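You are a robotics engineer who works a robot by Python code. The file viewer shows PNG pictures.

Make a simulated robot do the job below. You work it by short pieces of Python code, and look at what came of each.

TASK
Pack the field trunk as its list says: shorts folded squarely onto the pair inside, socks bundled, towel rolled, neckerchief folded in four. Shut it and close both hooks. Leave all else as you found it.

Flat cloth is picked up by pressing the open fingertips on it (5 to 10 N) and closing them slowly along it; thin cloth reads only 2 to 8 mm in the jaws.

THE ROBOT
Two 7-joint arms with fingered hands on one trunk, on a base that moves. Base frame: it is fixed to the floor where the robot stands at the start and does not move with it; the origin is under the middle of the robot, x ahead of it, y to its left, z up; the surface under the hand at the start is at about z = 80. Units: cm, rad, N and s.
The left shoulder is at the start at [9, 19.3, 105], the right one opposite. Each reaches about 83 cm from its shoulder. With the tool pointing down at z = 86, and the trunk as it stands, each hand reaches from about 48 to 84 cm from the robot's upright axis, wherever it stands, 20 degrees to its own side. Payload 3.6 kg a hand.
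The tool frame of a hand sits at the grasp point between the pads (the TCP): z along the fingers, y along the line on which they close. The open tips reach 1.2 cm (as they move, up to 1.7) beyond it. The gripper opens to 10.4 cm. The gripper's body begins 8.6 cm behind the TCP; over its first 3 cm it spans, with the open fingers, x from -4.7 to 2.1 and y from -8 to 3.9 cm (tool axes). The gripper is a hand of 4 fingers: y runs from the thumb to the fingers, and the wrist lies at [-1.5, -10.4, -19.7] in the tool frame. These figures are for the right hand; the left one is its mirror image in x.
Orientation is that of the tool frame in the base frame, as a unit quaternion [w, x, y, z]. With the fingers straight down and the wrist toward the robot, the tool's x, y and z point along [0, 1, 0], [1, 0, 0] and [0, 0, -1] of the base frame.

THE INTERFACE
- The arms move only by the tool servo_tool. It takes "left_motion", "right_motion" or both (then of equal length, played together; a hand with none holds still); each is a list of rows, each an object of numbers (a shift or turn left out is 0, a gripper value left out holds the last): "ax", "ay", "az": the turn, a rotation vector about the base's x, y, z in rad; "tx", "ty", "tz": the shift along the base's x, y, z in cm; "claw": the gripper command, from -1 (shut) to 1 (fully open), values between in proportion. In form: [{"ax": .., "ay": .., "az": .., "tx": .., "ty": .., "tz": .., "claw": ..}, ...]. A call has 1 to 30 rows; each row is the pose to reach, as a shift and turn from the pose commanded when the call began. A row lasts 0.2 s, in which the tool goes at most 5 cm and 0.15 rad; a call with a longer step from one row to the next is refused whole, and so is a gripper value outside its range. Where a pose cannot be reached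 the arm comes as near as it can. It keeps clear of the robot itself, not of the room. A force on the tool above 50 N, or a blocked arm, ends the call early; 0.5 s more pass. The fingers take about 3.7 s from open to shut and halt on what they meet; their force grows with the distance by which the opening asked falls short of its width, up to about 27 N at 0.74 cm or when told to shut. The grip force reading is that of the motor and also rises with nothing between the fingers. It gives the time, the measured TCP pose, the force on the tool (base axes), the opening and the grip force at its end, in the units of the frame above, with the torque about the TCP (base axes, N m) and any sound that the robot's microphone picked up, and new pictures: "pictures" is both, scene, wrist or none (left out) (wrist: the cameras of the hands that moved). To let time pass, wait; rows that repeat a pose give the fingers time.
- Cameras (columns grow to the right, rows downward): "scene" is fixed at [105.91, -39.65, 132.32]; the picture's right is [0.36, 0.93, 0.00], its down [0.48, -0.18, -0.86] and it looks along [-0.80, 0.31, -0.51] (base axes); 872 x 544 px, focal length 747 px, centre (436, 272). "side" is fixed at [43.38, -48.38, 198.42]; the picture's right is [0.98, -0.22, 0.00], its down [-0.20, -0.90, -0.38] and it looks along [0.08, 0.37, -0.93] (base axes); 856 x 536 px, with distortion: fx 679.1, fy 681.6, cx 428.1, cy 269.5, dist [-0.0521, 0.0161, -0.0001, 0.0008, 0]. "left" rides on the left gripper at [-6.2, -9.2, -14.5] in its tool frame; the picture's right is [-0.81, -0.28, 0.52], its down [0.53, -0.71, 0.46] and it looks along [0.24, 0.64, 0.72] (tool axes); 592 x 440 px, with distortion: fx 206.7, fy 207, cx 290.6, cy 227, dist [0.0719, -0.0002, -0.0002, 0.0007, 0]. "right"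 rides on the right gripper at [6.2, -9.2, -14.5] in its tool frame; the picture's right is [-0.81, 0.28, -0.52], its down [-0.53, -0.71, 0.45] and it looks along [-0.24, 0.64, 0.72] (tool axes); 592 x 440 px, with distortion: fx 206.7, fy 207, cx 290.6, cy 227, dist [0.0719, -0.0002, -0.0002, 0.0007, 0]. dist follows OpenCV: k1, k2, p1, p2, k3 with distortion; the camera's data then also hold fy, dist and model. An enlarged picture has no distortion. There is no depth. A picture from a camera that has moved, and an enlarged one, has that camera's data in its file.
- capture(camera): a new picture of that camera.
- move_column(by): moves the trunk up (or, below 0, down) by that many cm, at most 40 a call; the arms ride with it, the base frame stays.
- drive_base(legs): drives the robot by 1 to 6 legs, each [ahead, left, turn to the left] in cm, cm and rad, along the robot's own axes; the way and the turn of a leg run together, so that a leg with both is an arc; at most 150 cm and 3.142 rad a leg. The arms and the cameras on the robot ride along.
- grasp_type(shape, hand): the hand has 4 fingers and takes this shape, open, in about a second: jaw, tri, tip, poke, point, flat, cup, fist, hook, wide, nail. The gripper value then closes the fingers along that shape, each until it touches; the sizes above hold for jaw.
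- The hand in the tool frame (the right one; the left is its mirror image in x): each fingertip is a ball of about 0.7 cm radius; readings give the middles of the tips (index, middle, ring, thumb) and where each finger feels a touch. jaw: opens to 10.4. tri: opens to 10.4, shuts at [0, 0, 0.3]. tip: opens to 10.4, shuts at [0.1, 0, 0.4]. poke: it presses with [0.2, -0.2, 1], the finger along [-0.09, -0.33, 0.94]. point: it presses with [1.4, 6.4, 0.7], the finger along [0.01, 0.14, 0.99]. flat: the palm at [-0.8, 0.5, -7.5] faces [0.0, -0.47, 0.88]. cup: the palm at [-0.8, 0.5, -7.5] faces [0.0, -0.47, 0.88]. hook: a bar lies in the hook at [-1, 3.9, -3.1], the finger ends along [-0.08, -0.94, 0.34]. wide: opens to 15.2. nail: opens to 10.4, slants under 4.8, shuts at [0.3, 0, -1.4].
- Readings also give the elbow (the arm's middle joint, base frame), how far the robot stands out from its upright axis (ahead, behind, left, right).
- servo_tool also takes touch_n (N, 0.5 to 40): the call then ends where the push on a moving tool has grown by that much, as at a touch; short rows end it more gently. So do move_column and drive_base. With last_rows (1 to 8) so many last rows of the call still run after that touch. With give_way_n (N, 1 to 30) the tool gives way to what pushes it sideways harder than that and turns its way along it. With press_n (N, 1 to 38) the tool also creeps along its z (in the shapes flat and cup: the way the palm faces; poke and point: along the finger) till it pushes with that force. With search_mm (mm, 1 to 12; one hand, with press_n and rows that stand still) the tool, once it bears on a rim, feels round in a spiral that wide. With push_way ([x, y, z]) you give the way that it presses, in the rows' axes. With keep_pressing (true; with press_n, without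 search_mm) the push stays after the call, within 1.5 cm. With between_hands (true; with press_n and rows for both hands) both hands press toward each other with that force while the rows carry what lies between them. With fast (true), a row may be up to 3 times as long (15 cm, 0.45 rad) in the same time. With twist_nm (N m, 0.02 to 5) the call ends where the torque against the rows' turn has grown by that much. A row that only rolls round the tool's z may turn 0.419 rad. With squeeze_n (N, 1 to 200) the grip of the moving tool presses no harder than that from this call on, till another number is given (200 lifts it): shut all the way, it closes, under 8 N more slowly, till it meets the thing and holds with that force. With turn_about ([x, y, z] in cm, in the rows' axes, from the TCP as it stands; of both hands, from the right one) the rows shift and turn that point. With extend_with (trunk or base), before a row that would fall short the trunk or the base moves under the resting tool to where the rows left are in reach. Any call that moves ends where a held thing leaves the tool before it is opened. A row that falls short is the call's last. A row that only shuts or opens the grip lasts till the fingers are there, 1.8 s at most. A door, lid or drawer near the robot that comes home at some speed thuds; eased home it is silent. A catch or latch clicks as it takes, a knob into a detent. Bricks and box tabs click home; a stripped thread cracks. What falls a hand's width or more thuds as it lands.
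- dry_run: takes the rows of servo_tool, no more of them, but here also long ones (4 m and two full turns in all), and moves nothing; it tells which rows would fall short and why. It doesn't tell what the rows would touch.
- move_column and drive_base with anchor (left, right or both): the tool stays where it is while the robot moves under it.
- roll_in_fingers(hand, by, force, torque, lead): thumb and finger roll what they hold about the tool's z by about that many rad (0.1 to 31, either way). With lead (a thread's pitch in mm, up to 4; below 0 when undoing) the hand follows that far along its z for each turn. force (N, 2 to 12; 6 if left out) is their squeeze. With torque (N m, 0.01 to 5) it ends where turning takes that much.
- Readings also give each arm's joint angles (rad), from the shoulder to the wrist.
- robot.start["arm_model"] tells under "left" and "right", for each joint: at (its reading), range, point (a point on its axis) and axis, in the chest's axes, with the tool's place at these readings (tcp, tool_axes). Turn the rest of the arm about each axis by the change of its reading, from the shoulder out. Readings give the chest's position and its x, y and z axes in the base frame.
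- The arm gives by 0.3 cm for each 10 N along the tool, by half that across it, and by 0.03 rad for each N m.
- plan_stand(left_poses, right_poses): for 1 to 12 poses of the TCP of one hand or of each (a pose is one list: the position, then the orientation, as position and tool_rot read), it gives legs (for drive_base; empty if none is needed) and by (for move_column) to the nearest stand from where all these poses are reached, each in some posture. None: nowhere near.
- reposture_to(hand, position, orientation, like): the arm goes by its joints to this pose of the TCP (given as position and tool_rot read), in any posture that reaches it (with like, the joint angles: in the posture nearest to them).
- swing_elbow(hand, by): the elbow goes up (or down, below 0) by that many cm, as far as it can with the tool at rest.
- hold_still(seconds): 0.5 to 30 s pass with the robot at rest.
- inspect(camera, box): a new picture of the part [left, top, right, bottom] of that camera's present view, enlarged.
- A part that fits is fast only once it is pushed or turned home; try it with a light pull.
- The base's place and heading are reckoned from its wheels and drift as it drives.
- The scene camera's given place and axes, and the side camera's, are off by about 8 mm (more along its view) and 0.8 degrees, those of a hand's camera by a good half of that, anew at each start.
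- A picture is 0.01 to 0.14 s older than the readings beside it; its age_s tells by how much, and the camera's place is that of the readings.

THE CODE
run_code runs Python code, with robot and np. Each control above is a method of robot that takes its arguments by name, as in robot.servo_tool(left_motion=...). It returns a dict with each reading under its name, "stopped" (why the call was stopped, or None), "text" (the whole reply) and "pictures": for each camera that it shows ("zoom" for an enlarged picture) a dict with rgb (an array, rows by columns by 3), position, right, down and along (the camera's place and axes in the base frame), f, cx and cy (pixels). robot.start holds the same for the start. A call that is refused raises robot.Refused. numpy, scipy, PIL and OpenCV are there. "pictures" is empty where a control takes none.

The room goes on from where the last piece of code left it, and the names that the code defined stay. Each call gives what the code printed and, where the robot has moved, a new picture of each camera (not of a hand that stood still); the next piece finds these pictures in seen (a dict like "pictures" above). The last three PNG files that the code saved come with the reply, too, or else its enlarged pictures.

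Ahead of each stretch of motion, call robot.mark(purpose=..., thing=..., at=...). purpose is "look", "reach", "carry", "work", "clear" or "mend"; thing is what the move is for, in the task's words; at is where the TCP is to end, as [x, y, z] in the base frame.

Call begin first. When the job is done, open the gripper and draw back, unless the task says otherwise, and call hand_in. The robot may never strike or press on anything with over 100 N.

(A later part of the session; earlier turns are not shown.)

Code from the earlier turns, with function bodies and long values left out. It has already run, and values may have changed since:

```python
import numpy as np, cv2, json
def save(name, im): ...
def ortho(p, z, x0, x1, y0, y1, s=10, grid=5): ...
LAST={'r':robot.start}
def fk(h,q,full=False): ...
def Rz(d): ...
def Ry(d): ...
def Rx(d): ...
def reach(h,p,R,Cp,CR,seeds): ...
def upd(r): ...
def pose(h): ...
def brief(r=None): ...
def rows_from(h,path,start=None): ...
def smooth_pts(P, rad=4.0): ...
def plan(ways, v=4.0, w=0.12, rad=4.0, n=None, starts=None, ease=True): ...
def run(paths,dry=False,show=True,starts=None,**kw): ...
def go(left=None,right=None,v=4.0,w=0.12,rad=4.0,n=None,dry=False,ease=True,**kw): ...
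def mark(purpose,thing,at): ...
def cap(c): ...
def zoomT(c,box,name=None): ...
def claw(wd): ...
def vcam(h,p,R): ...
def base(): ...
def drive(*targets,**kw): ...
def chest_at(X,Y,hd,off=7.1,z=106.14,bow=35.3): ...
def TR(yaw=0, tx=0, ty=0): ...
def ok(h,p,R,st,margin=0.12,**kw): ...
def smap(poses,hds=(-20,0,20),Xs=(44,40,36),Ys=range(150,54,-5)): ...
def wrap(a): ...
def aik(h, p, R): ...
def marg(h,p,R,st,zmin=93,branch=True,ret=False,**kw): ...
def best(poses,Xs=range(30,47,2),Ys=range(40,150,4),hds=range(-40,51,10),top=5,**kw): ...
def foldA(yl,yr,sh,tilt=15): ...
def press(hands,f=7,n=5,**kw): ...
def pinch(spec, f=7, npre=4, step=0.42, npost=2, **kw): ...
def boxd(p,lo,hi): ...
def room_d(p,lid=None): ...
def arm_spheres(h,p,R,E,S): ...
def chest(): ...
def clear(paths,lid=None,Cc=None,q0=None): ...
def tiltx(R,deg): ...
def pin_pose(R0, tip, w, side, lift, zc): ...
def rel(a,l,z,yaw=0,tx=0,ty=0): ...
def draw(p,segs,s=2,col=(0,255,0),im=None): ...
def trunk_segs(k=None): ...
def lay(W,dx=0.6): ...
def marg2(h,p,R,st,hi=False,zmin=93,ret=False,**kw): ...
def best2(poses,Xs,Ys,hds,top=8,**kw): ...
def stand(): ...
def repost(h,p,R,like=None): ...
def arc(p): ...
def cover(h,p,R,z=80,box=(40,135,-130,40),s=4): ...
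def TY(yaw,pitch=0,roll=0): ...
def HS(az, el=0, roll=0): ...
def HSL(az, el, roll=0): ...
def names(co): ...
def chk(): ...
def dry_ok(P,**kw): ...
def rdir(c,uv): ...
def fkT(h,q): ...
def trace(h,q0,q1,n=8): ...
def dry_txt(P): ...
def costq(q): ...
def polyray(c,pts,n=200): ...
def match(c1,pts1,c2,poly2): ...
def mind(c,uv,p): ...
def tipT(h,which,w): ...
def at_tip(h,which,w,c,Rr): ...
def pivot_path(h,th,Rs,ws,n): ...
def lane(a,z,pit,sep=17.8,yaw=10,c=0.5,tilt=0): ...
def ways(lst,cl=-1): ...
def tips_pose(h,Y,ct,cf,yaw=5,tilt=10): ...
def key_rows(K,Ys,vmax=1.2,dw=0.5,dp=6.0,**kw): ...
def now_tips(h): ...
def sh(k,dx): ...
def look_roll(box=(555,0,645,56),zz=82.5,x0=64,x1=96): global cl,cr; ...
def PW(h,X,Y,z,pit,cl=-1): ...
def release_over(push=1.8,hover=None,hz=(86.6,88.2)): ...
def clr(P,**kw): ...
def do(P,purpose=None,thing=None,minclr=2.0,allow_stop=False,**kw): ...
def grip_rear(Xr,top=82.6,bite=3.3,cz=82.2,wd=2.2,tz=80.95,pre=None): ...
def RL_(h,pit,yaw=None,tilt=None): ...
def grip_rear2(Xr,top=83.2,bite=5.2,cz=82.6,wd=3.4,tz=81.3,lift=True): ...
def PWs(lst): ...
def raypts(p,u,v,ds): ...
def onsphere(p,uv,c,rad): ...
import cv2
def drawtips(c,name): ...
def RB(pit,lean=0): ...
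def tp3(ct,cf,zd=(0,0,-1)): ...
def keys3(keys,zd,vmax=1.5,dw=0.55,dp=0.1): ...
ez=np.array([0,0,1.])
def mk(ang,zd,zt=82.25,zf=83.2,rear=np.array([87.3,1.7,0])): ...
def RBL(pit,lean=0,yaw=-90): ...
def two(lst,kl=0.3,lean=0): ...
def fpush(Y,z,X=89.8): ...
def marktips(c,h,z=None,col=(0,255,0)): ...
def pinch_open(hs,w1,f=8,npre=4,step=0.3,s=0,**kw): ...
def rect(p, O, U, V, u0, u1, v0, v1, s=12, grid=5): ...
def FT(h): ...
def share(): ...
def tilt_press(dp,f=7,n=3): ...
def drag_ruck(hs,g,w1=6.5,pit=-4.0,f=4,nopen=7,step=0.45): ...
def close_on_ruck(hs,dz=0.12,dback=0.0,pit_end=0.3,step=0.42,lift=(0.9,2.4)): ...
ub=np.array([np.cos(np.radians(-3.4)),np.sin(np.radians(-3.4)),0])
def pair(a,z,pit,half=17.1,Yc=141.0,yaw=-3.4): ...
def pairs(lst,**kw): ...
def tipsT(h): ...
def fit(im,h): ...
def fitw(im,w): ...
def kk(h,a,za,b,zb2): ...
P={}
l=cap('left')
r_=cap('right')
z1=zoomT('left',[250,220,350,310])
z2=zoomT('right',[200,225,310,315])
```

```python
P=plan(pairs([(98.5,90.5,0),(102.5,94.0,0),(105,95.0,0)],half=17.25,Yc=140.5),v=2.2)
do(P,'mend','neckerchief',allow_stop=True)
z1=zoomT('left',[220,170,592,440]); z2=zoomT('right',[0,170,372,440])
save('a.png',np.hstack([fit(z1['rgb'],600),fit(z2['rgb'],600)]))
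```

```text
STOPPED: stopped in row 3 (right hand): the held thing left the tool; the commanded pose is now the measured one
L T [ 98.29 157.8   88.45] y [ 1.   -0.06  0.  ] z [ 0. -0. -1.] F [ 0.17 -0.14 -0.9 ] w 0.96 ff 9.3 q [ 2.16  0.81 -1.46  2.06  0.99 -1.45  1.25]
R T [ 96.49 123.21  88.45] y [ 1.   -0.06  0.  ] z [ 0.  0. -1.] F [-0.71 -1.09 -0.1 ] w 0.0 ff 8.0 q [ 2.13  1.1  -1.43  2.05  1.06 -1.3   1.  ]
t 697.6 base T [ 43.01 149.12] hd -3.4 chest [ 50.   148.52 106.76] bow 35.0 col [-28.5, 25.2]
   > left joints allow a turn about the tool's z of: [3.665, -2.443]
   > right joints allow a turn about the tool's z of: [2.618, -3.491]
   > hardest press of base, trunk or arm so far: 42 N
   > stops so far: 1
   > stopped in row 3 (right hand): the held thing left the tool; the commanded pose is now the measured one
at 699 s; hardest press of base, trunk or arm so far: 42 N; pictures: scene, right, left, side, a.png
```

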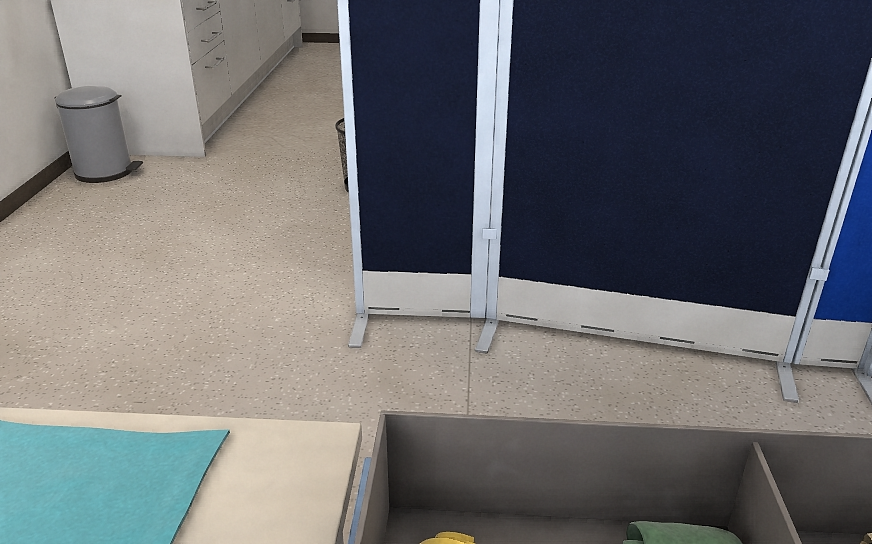

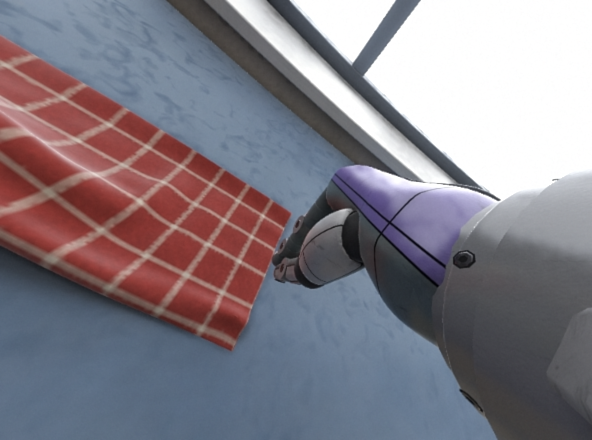

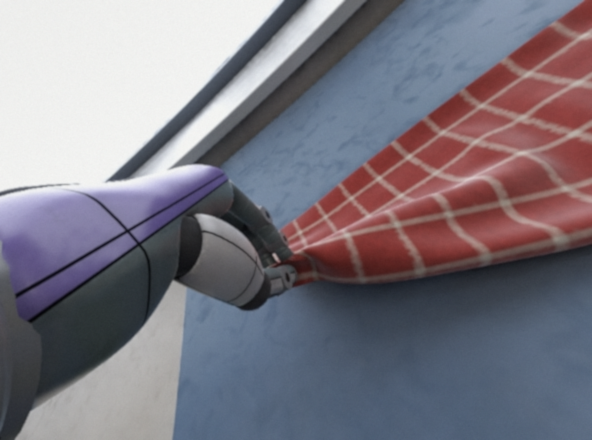

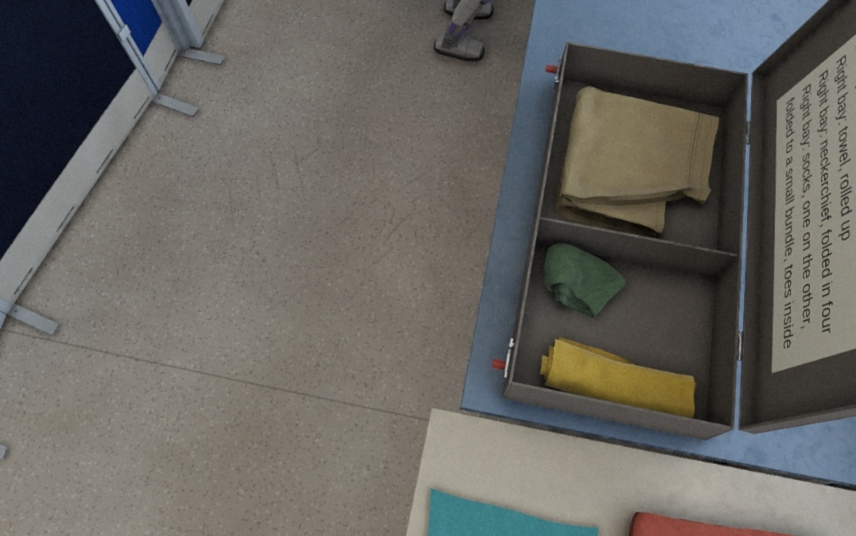

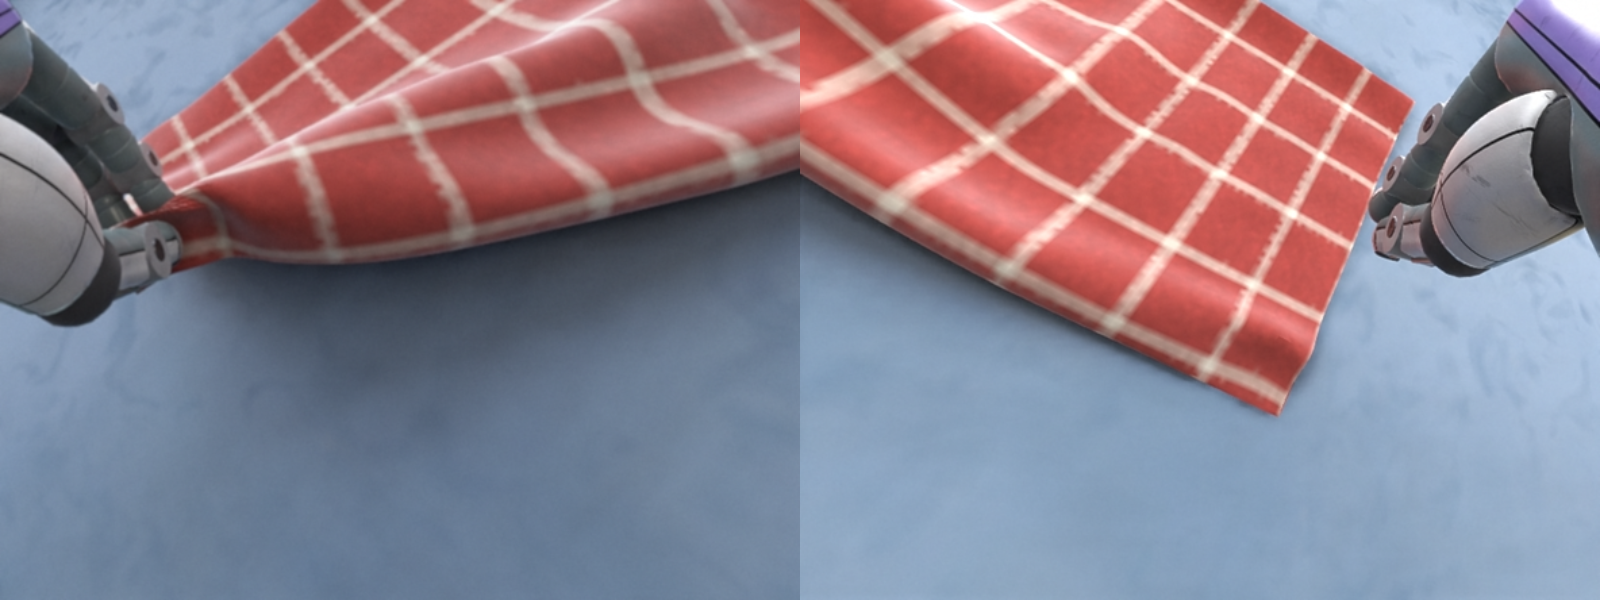

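```python
l=cap('left'); r_=cap('right')
save('b.png',np.hstack([ortho(l,80.2,84,120,130,168,s=21,grid=2),ortho(r_,80.6,84,120,114,152,s=21,grid=2)]))
print(l['position'],r_['position'])
z2=zoomT('right',[195,270,295,360]); z1=zoomT('left',[255,235,345,305])
save('a.png',np.hstack([fit(z1['rgb'],640),fit(z2['rgb'],640)]))
```

```text
[ 88.78 152.2  102.89] [ 87.64 129.99 102.94]
at 699 s; hardest press of base, trunk or arm so far: 42 N; pictures: b.png, a.png
```

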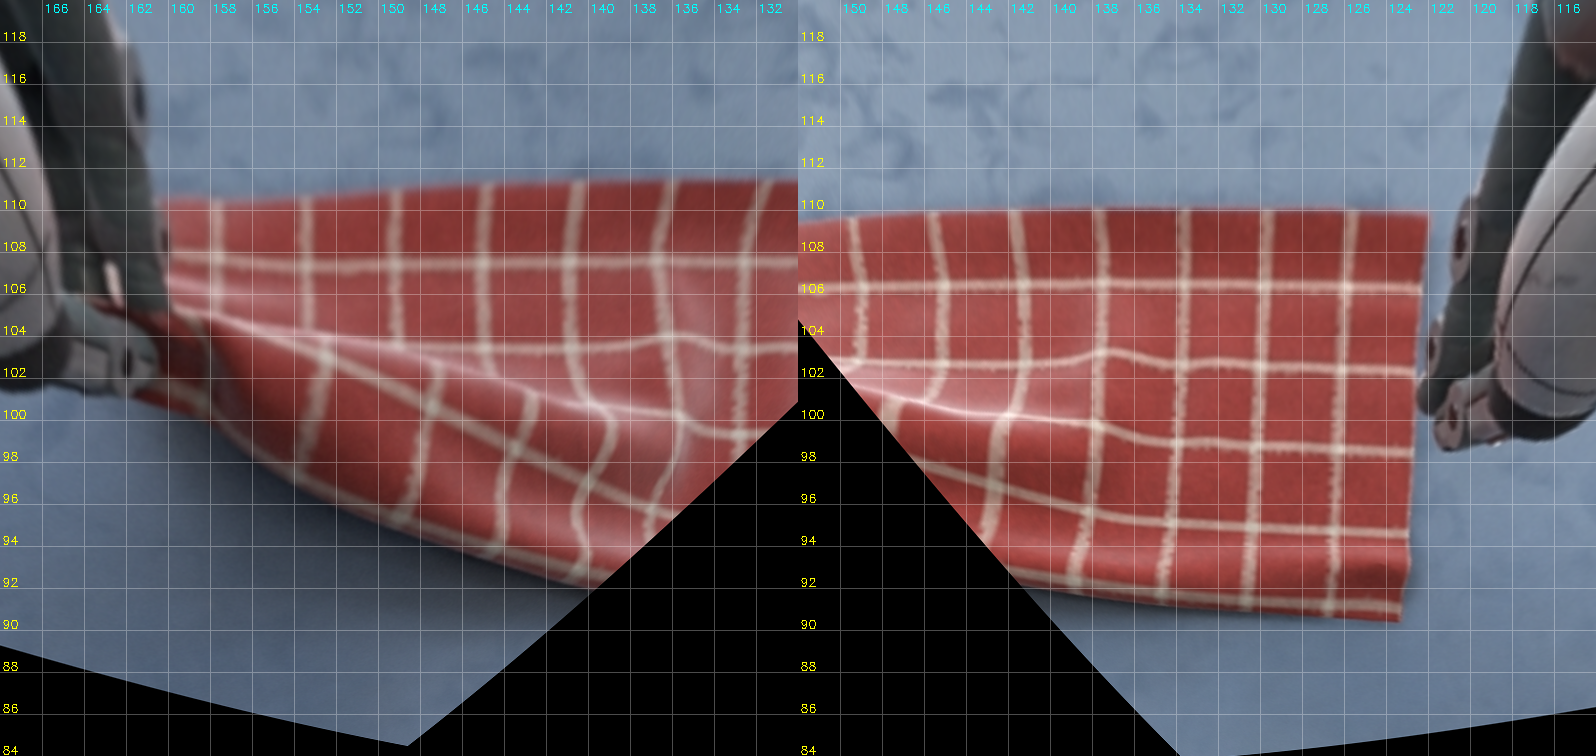

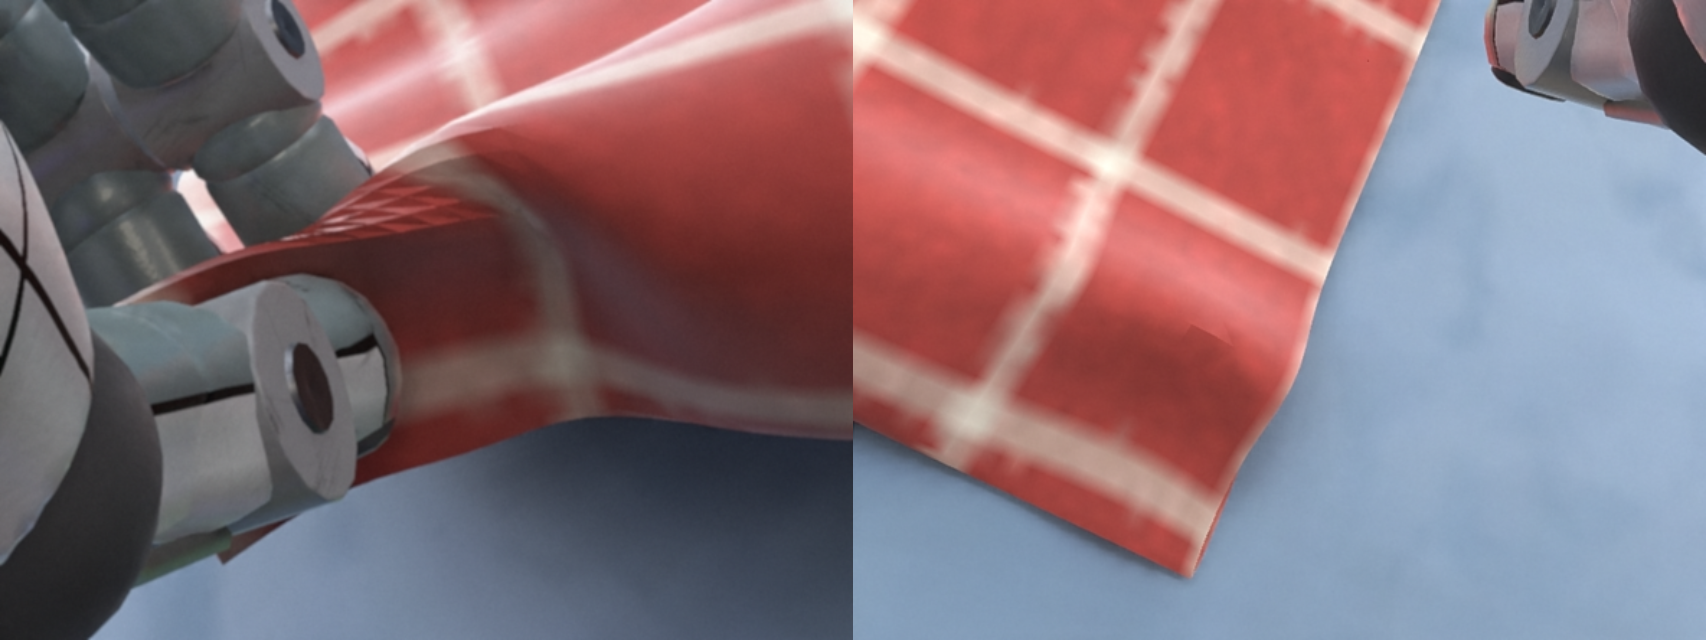

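```python
P=plan({'left':[([101.5,157.0,92.0],TY(-3.4,32),-1)]},v=2.0,w=0.11)
do(P,'mend','neckerchief',allow_stop=True)
z1=zoomT('left',[220,170,592,440])
save('a.png',fit(z1['rgb'],800))
```

```text
L T [101.52 157.    92.06] y [ 0.85 -0.05  0.53] z [ 0.53 -0.04 -0.85] F [-0.19 -0.31 -0.8 ] w 0.96 ff 9.1 q [ 2.07  0.86 -1.54  2.27  0.28 -1.42  1.51]
R T [ 96.5  123.22  88.45] y [ 1.   -0.06  0.  ] z [ 0.  0. -1.] F [-0.31 -1.02  0.2 ] w 0.0 ff 3.1 q [ 2.13  1.1  -1.43  2.05  1.06 -1.3   1.  ]
t 701.5 base T [ 43.01 149.12] hd -3.4 chest [ 50.   148.52 106.75] bow 35.0 col [-28.5, 25.2]
   > left joints allow a turn about the tool's z of: [1.222, -1.396]
   > hardest press of base, trunk or arm so far: 42 N
   > stops so far: 1
at 702 s; hardest press of base, trunk or arm so far: 42 N; pictures: scene, left, side, a.png
```

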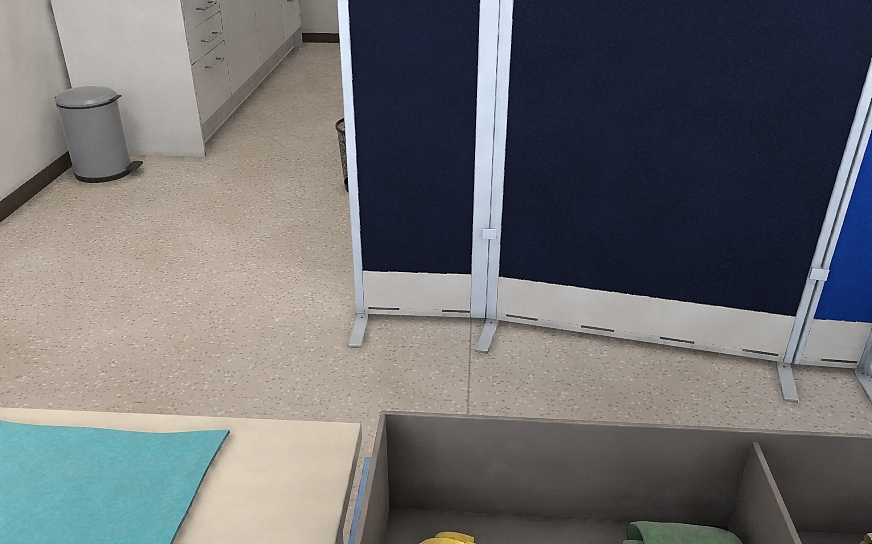

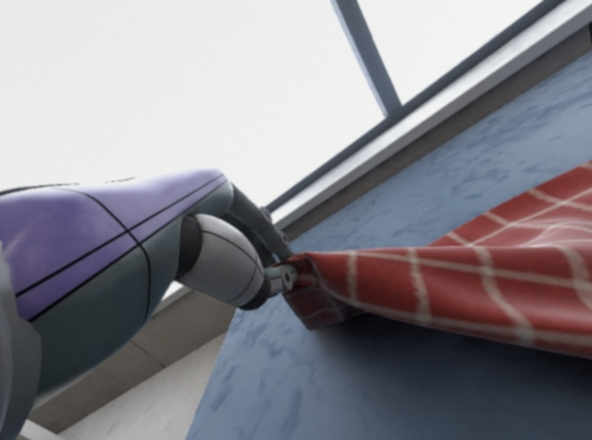

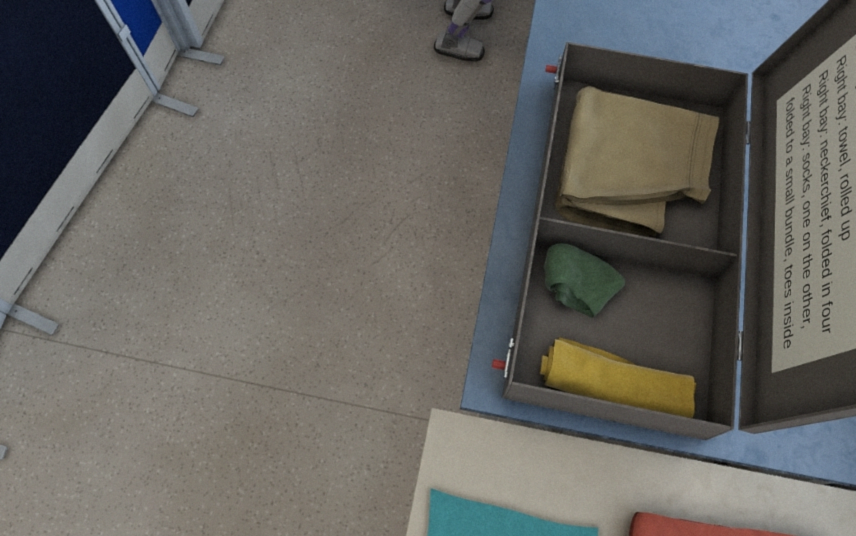

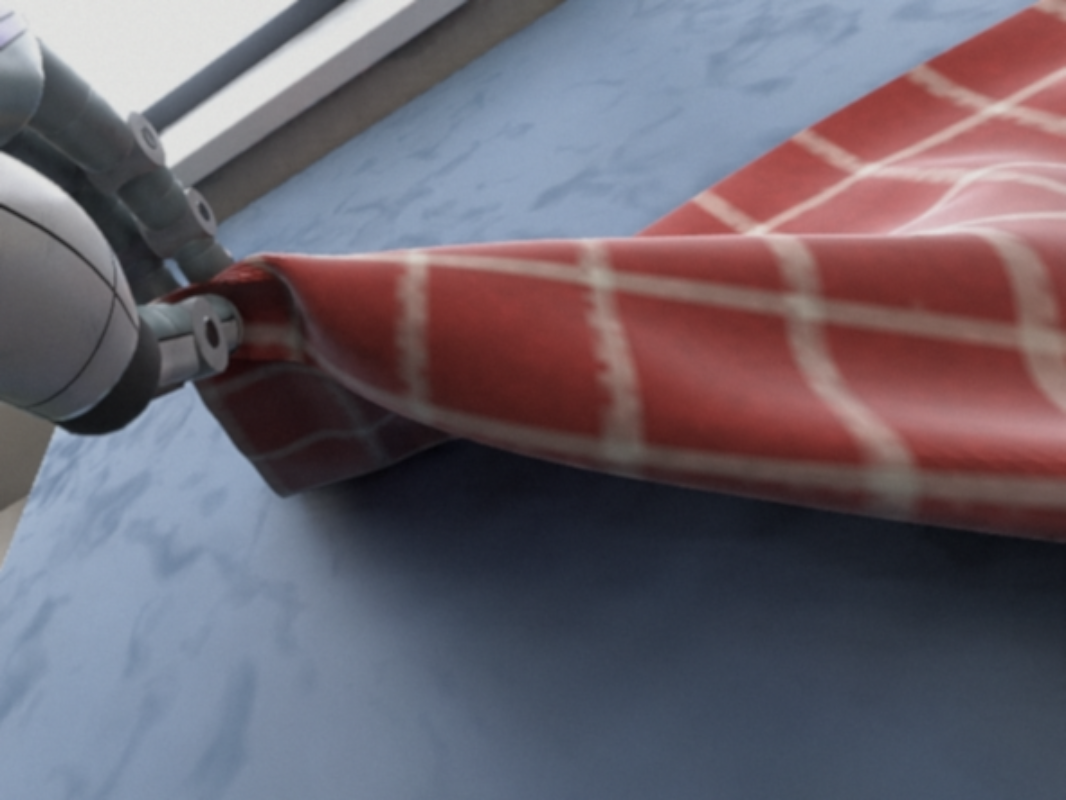

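```python
def RS(h,lean=0,pit=0,yw=90): return Rz(-3.4)@Ry(-lean)@TY(-yw if h=='left' else yw,pit)
for X,z,ls in [(84,84,(0,)),(88,81.2,(0,)),(92,81.2,(0,)),(95,94,(0,20)),(104,98,(0,20,40)),(114,92,(20,40,55)),(120,85,(20,40,55)),(125,85,(30,45,60))]:
    print(X,z,[(le,[marg2(h,pp[0],RS(h,le),stand()) for h,pp in zip(('left','right'),pair(X,z,0,half=15))]) for le in ls])
pr0,Rr0=pose('right')
P=plan({'left':[([97.0,157.9,88.0],TY(-3.4,16),-1),([94.0,158.7,83.2],TY(-3.4,6),-1)],
        'right':[([94.5,124.0,88.0],TY(40,0),claw(4)),([92.0,126.0,86.5],TY(80,0),claw(7.2))]},v=1.7,w=0.13)
pe,Re,_=P['left'][-1]; pe2,Re2,ce2=P['right'][-1]
for k,w in enumerate((1.8,2.6,3.4,4.2)):
    P['left'].append((pe+ez*(0.15+0.3*k),TY(-3.4,4),claw(w))); P['right'].append((pe2,TY(80+(k+1)*1.65,0),ce2))
print(len(P['left']),dry_txt(P),clr(P))
```

```text
84 84 [(0, [0.38, 0.45])]
88 81.2 [(0, [0.55, 0.62])]
92 81.2 [(0, [0.73, 0.8])]
95 94 [(0, [0.68, 0.6]), (20, [0.59, 0.66])]
104 98 [(0, [0.55, 0.46]), (20, [0.73, 0.69]), (40, [0.72, 0.79])]
114 92 [(20, [0.44, 0.31]), (40, [0.96, 0.88]), (55, [0.98, 1.05])]
120 85 [(20, [-1, -1]), (40, [0.48, 0.36]), (55, [0.78, 0.69])]
125 85 [(30, [-1, -1]), (45, [-1, -1]), (60, [0.4, 0.25])]
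18 dry: every row is in reach (7.4, "left least clearance (np.float64(7.4), 'knuck', 'table', 13) joint margin 0.21 end q [ 2.06  0.9  -1.53  2.28  0.78 -1.45  1.42]\nright least clearance (np.float64(10.6), 'knuck', 'table', 13) joint margin 0.46 end q [ 2.03  1.04 -1.34  1.67  2.04 -1.3  -1.  ]\n")
at 702 s; hardest press of base, trunk or arm so far: 42 N; pictures: scene, side
```

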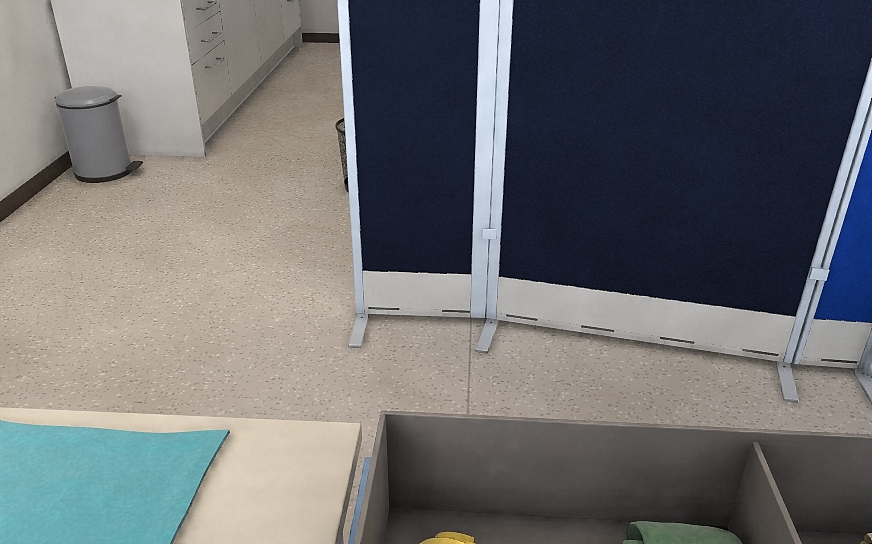

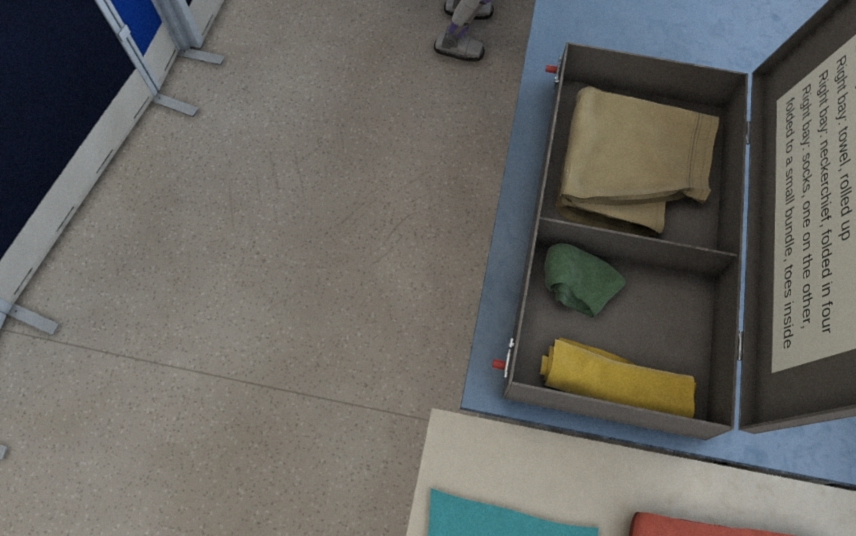

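```python
do(P,'mend','neckerchief',allow_stop=True)
P=plan({'left':[(pose('left')[0]+ez*3,TY(-15,0),claw(5.5)),([92.3,157.5,86.5],TY(-93.4,0),claw(7.2))]},v=2.5,w=0.14)
do(P,'mend','neckerchief')
l=cap('left'); r_=cap('right')
for c,h in ((l,'left'),(r_,'right')): c['rgb']=marktips(c,h,80.9)
save('b.png',np.hstack([ortho(l,80.7,84,114,130,168,s=21,grid=2),ortho(r_,80.7,84,114,114,152,s=21,grid=2)]))
```

```text
L T [ 93.97 158.67  84.26] y [ 1.   -0.06  0.07] z [ 0.07  0.   -1.  ] F [ 0.12 -0.27 -0.7 ] w 3.82 ff 0.0 q [ 2.05  0.9  -1.51  2.28  0.78 -1.46  1.4 ]
R T [ 91.98 125.98  86.48] y [0.06 1.   0.  ] z [ 0.  0. -1.] F [ 1.01 -1.74 -0.3 ] w 7.1 ff 0.1 q [ 2.02  1.04 -1.33  1.68  2.03 -1.3  -0.99]
t 706.5 base T [ 43.01 149.12] hd -3.4 chest [ 50.   148.51 106.74] bow 35.0 col [-28.5, 25.2]
   > left joints allow a turn about the tool's z of: [4.189, -1.571]
   > right joints allow a turn about the tool's z of: [3.491, -2.269]
   > hardest press of base, trunk or arm so far: 42 N
   > stops so far: 1
L T [ 92.29 157.52  86.41] y [-0.06 -1.    0.  ] z [-0. -0. -1.] F [-0.32 -0.26 -0.9 ] w 7.3 ff 0.1 q [ 2.06  0.92 -1.39  1.81  1.95 -1.17 -0.75]
R T [ 91.99 125.98  86.49] y [0.06 1.   0.  ] z [ 0.  0. -1.] F [ 1.02 -1.52 -0.4 ] w 7.1 ff 0.1 q [ 2.02  1.04 -1.33  1.68  2.03 -1.3  -0.99]
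t 709.6 base T [ 43.01 149.12] hd -3.4 chest [ 50.02 148.52 106.65] bow 35.1 col [-28.5, 25.2]
   > left joints allow a turn about the tool's z of: [2.443, -3.316]
   > hardest press of base, trunk or arm so far: 42 N
   > stops so far: 1
at 710 s; hardest press of base, trunk or arm so far: 42 N; pictures: scene, right, left, side, b.png
```

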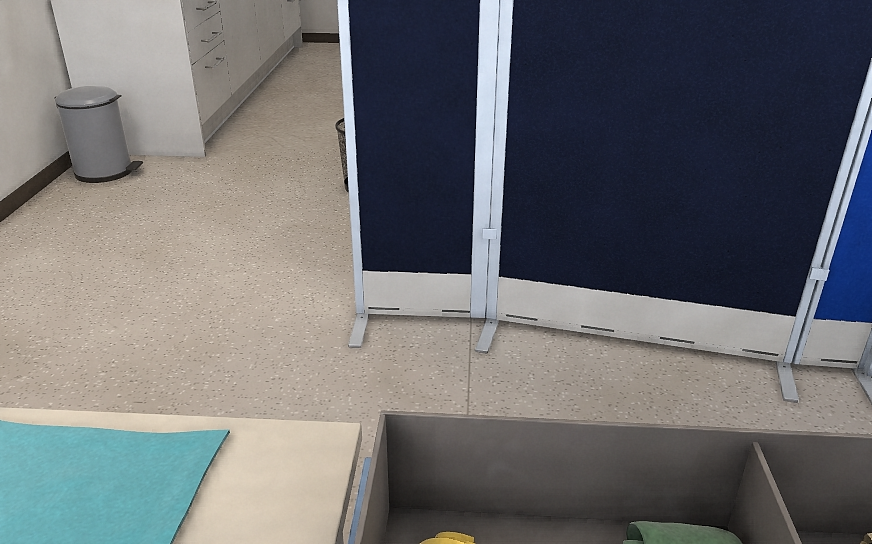

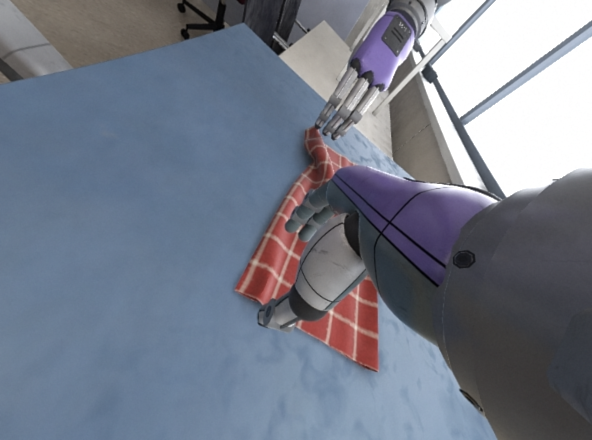

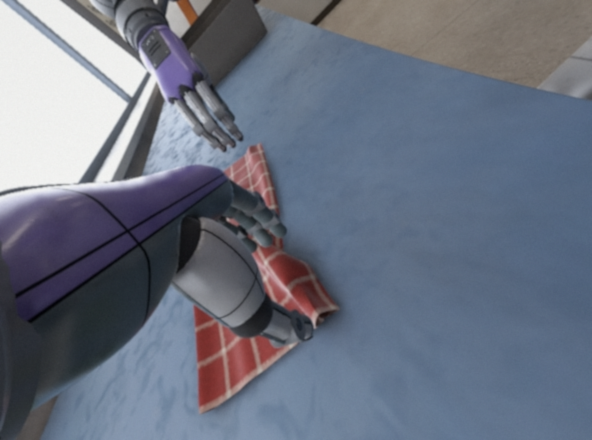

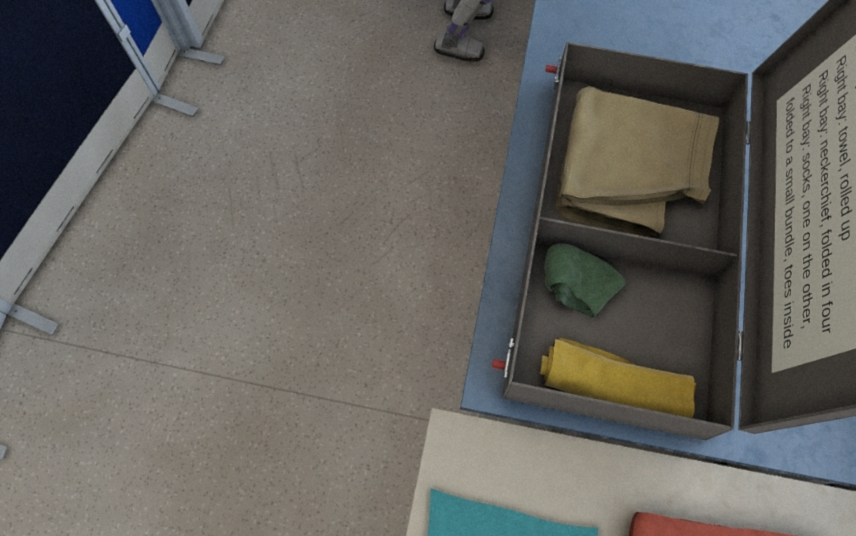

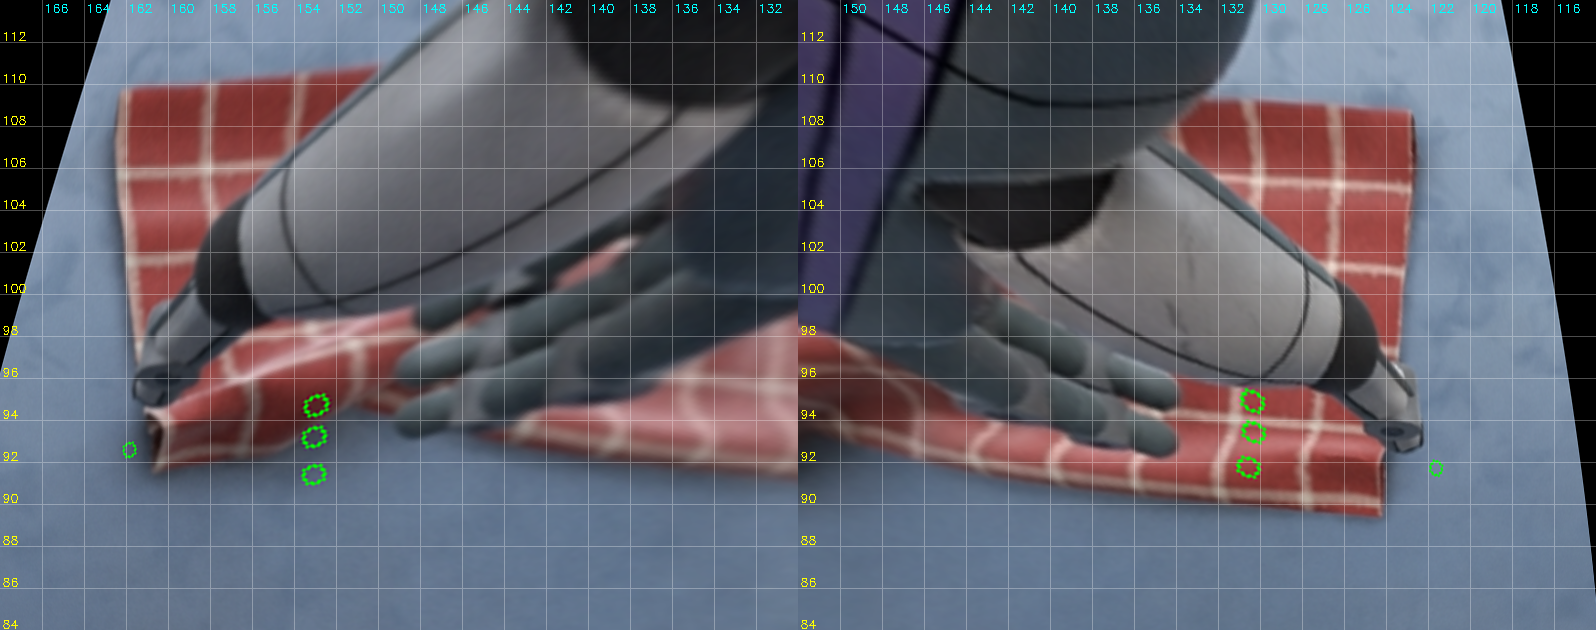

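```python
z1=zoomT('left',[245,235,365,355]); z2=zoomT('right',[215,250,305,340]); z3=zoomT('right',[280,115,350,185]); z4=zoomT('right',[290,300,390,380])
save('a.png',np.vstack([np.hstack([cv2.resize(z['rgb'],(720,720)) for z in (z1,z2)]),np.hstack([cv2.resize(z3['rgb'],(720,720)),cv2.resize(z4['rgb'],(720,720))])]))
```

```text
at 710 s; hardest press of base, trunk or arm so far: 42 N; pictures: a.png
```

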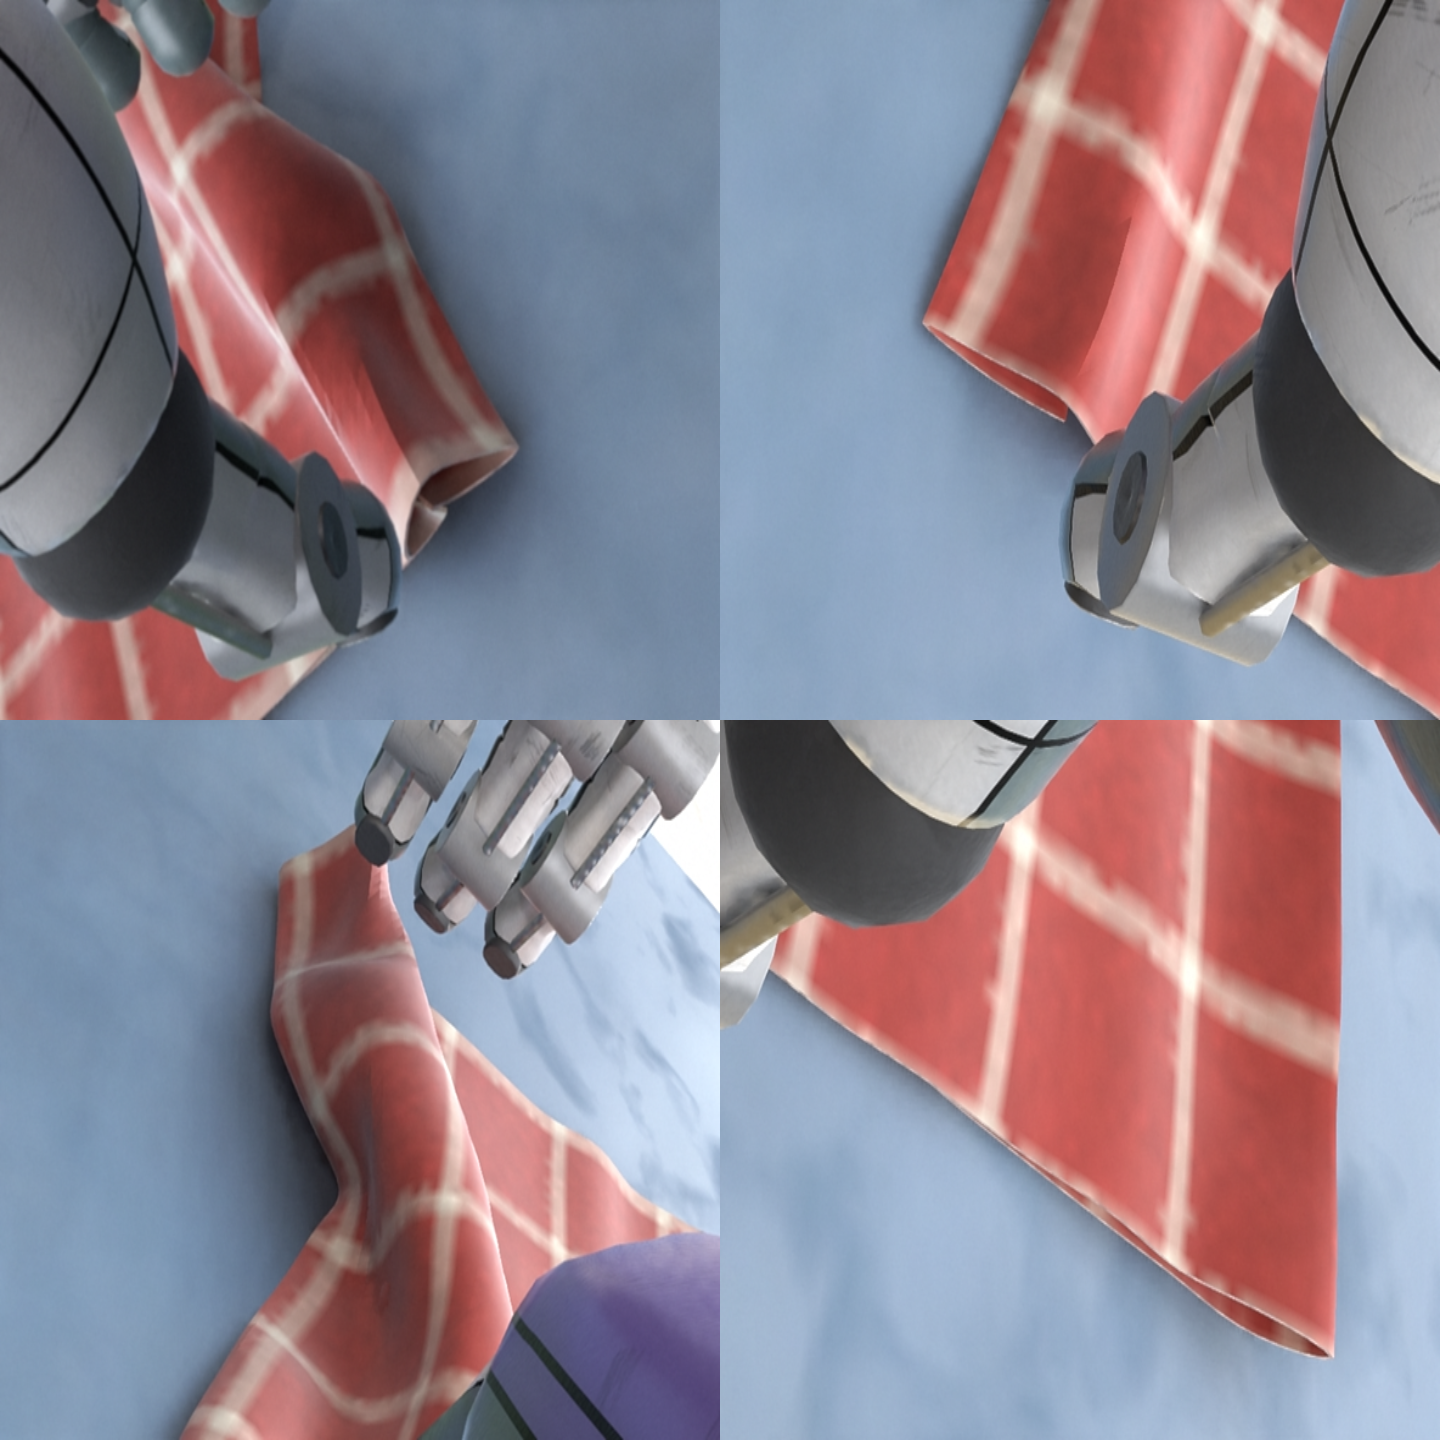

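```python
u83=np.array([np.cos(np.radians(83)),np.sin(np.radians(83)),0]); E0=np.array([90.45,124.2,0])
def kr(a,za,b,zb2): return (E0+u83*a+ez*za,E0+u83*b+ez*zb2)
p,Rr,c,w=tp3(*kr(-1.5,82.2,7.0,82.2))
P=plan({'right':[(p,Rr,c)]},v=1.6)
P['right']+=keys3([kr(-1.5,82.2,7.0,82.2),kr(-1.5,81.1,7.0,81.1),kr(-1.4,80.72,7.0,80.8),kr(2.4,80.62,7.0,80.8)],(0,0,-1),vmax=1.0,dw=0.45)
print(len(P['right']))
do(P,'mend','neckerchief',squeeze_n=9); print(LAST['r']['right_fingertips'])
z2=zoomT('right',[200,190,380,360]); z3=zoomT('left',[195,95,315,205])
save('a.png',np.hstack([fit(z2['rgb'],640),fit(z3['rgb'],640)]))
```

```text
17
L T [ 92.28 157.53  86.43] y [-0.05 -1.    0.  ] z [-0. -0. -1.] F [-0.14 -0.17 -1.1 ] w 7.3 ff 0.1 q [ 2.06  0.92 -1.39  1.81  1.95 -1.17 -0.74]
R T [ 91.02 128.93  81.07] y [0.12 0.99 0.04] z [ 0.    0.04 -1.  ] F [ 1.02 -1.52  2.1 ] w 2.57 ff 2.6 q [ 1.89  1.04 -1.35  1.77  1.96 -1.12 -0.93]
t 713.5 base T [ 43.01 149.13] hd -3.4 chest [ 50.02 148.53 106.65] bow 35.1 col [-28.5, 25.2]
   > right_touch: [-, -, -, [0.59, -1.38, 1.12]]
   > right joints allow a turn about the tool's z of: [3.316, -2.443]
   > hardest press of base, trunk or arm so far: 42 N
   > stops so far: 1
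[[0.57, 1.81, 0.35], [-1.18, 1.88, 0.28], [-2.65, 1.67, -0.02], [0.1, -1.18, 0.07]]
at 714 s; hardest press of base, trunk or arm so far: 42 N; pictures: scene, right, side, a.png
```

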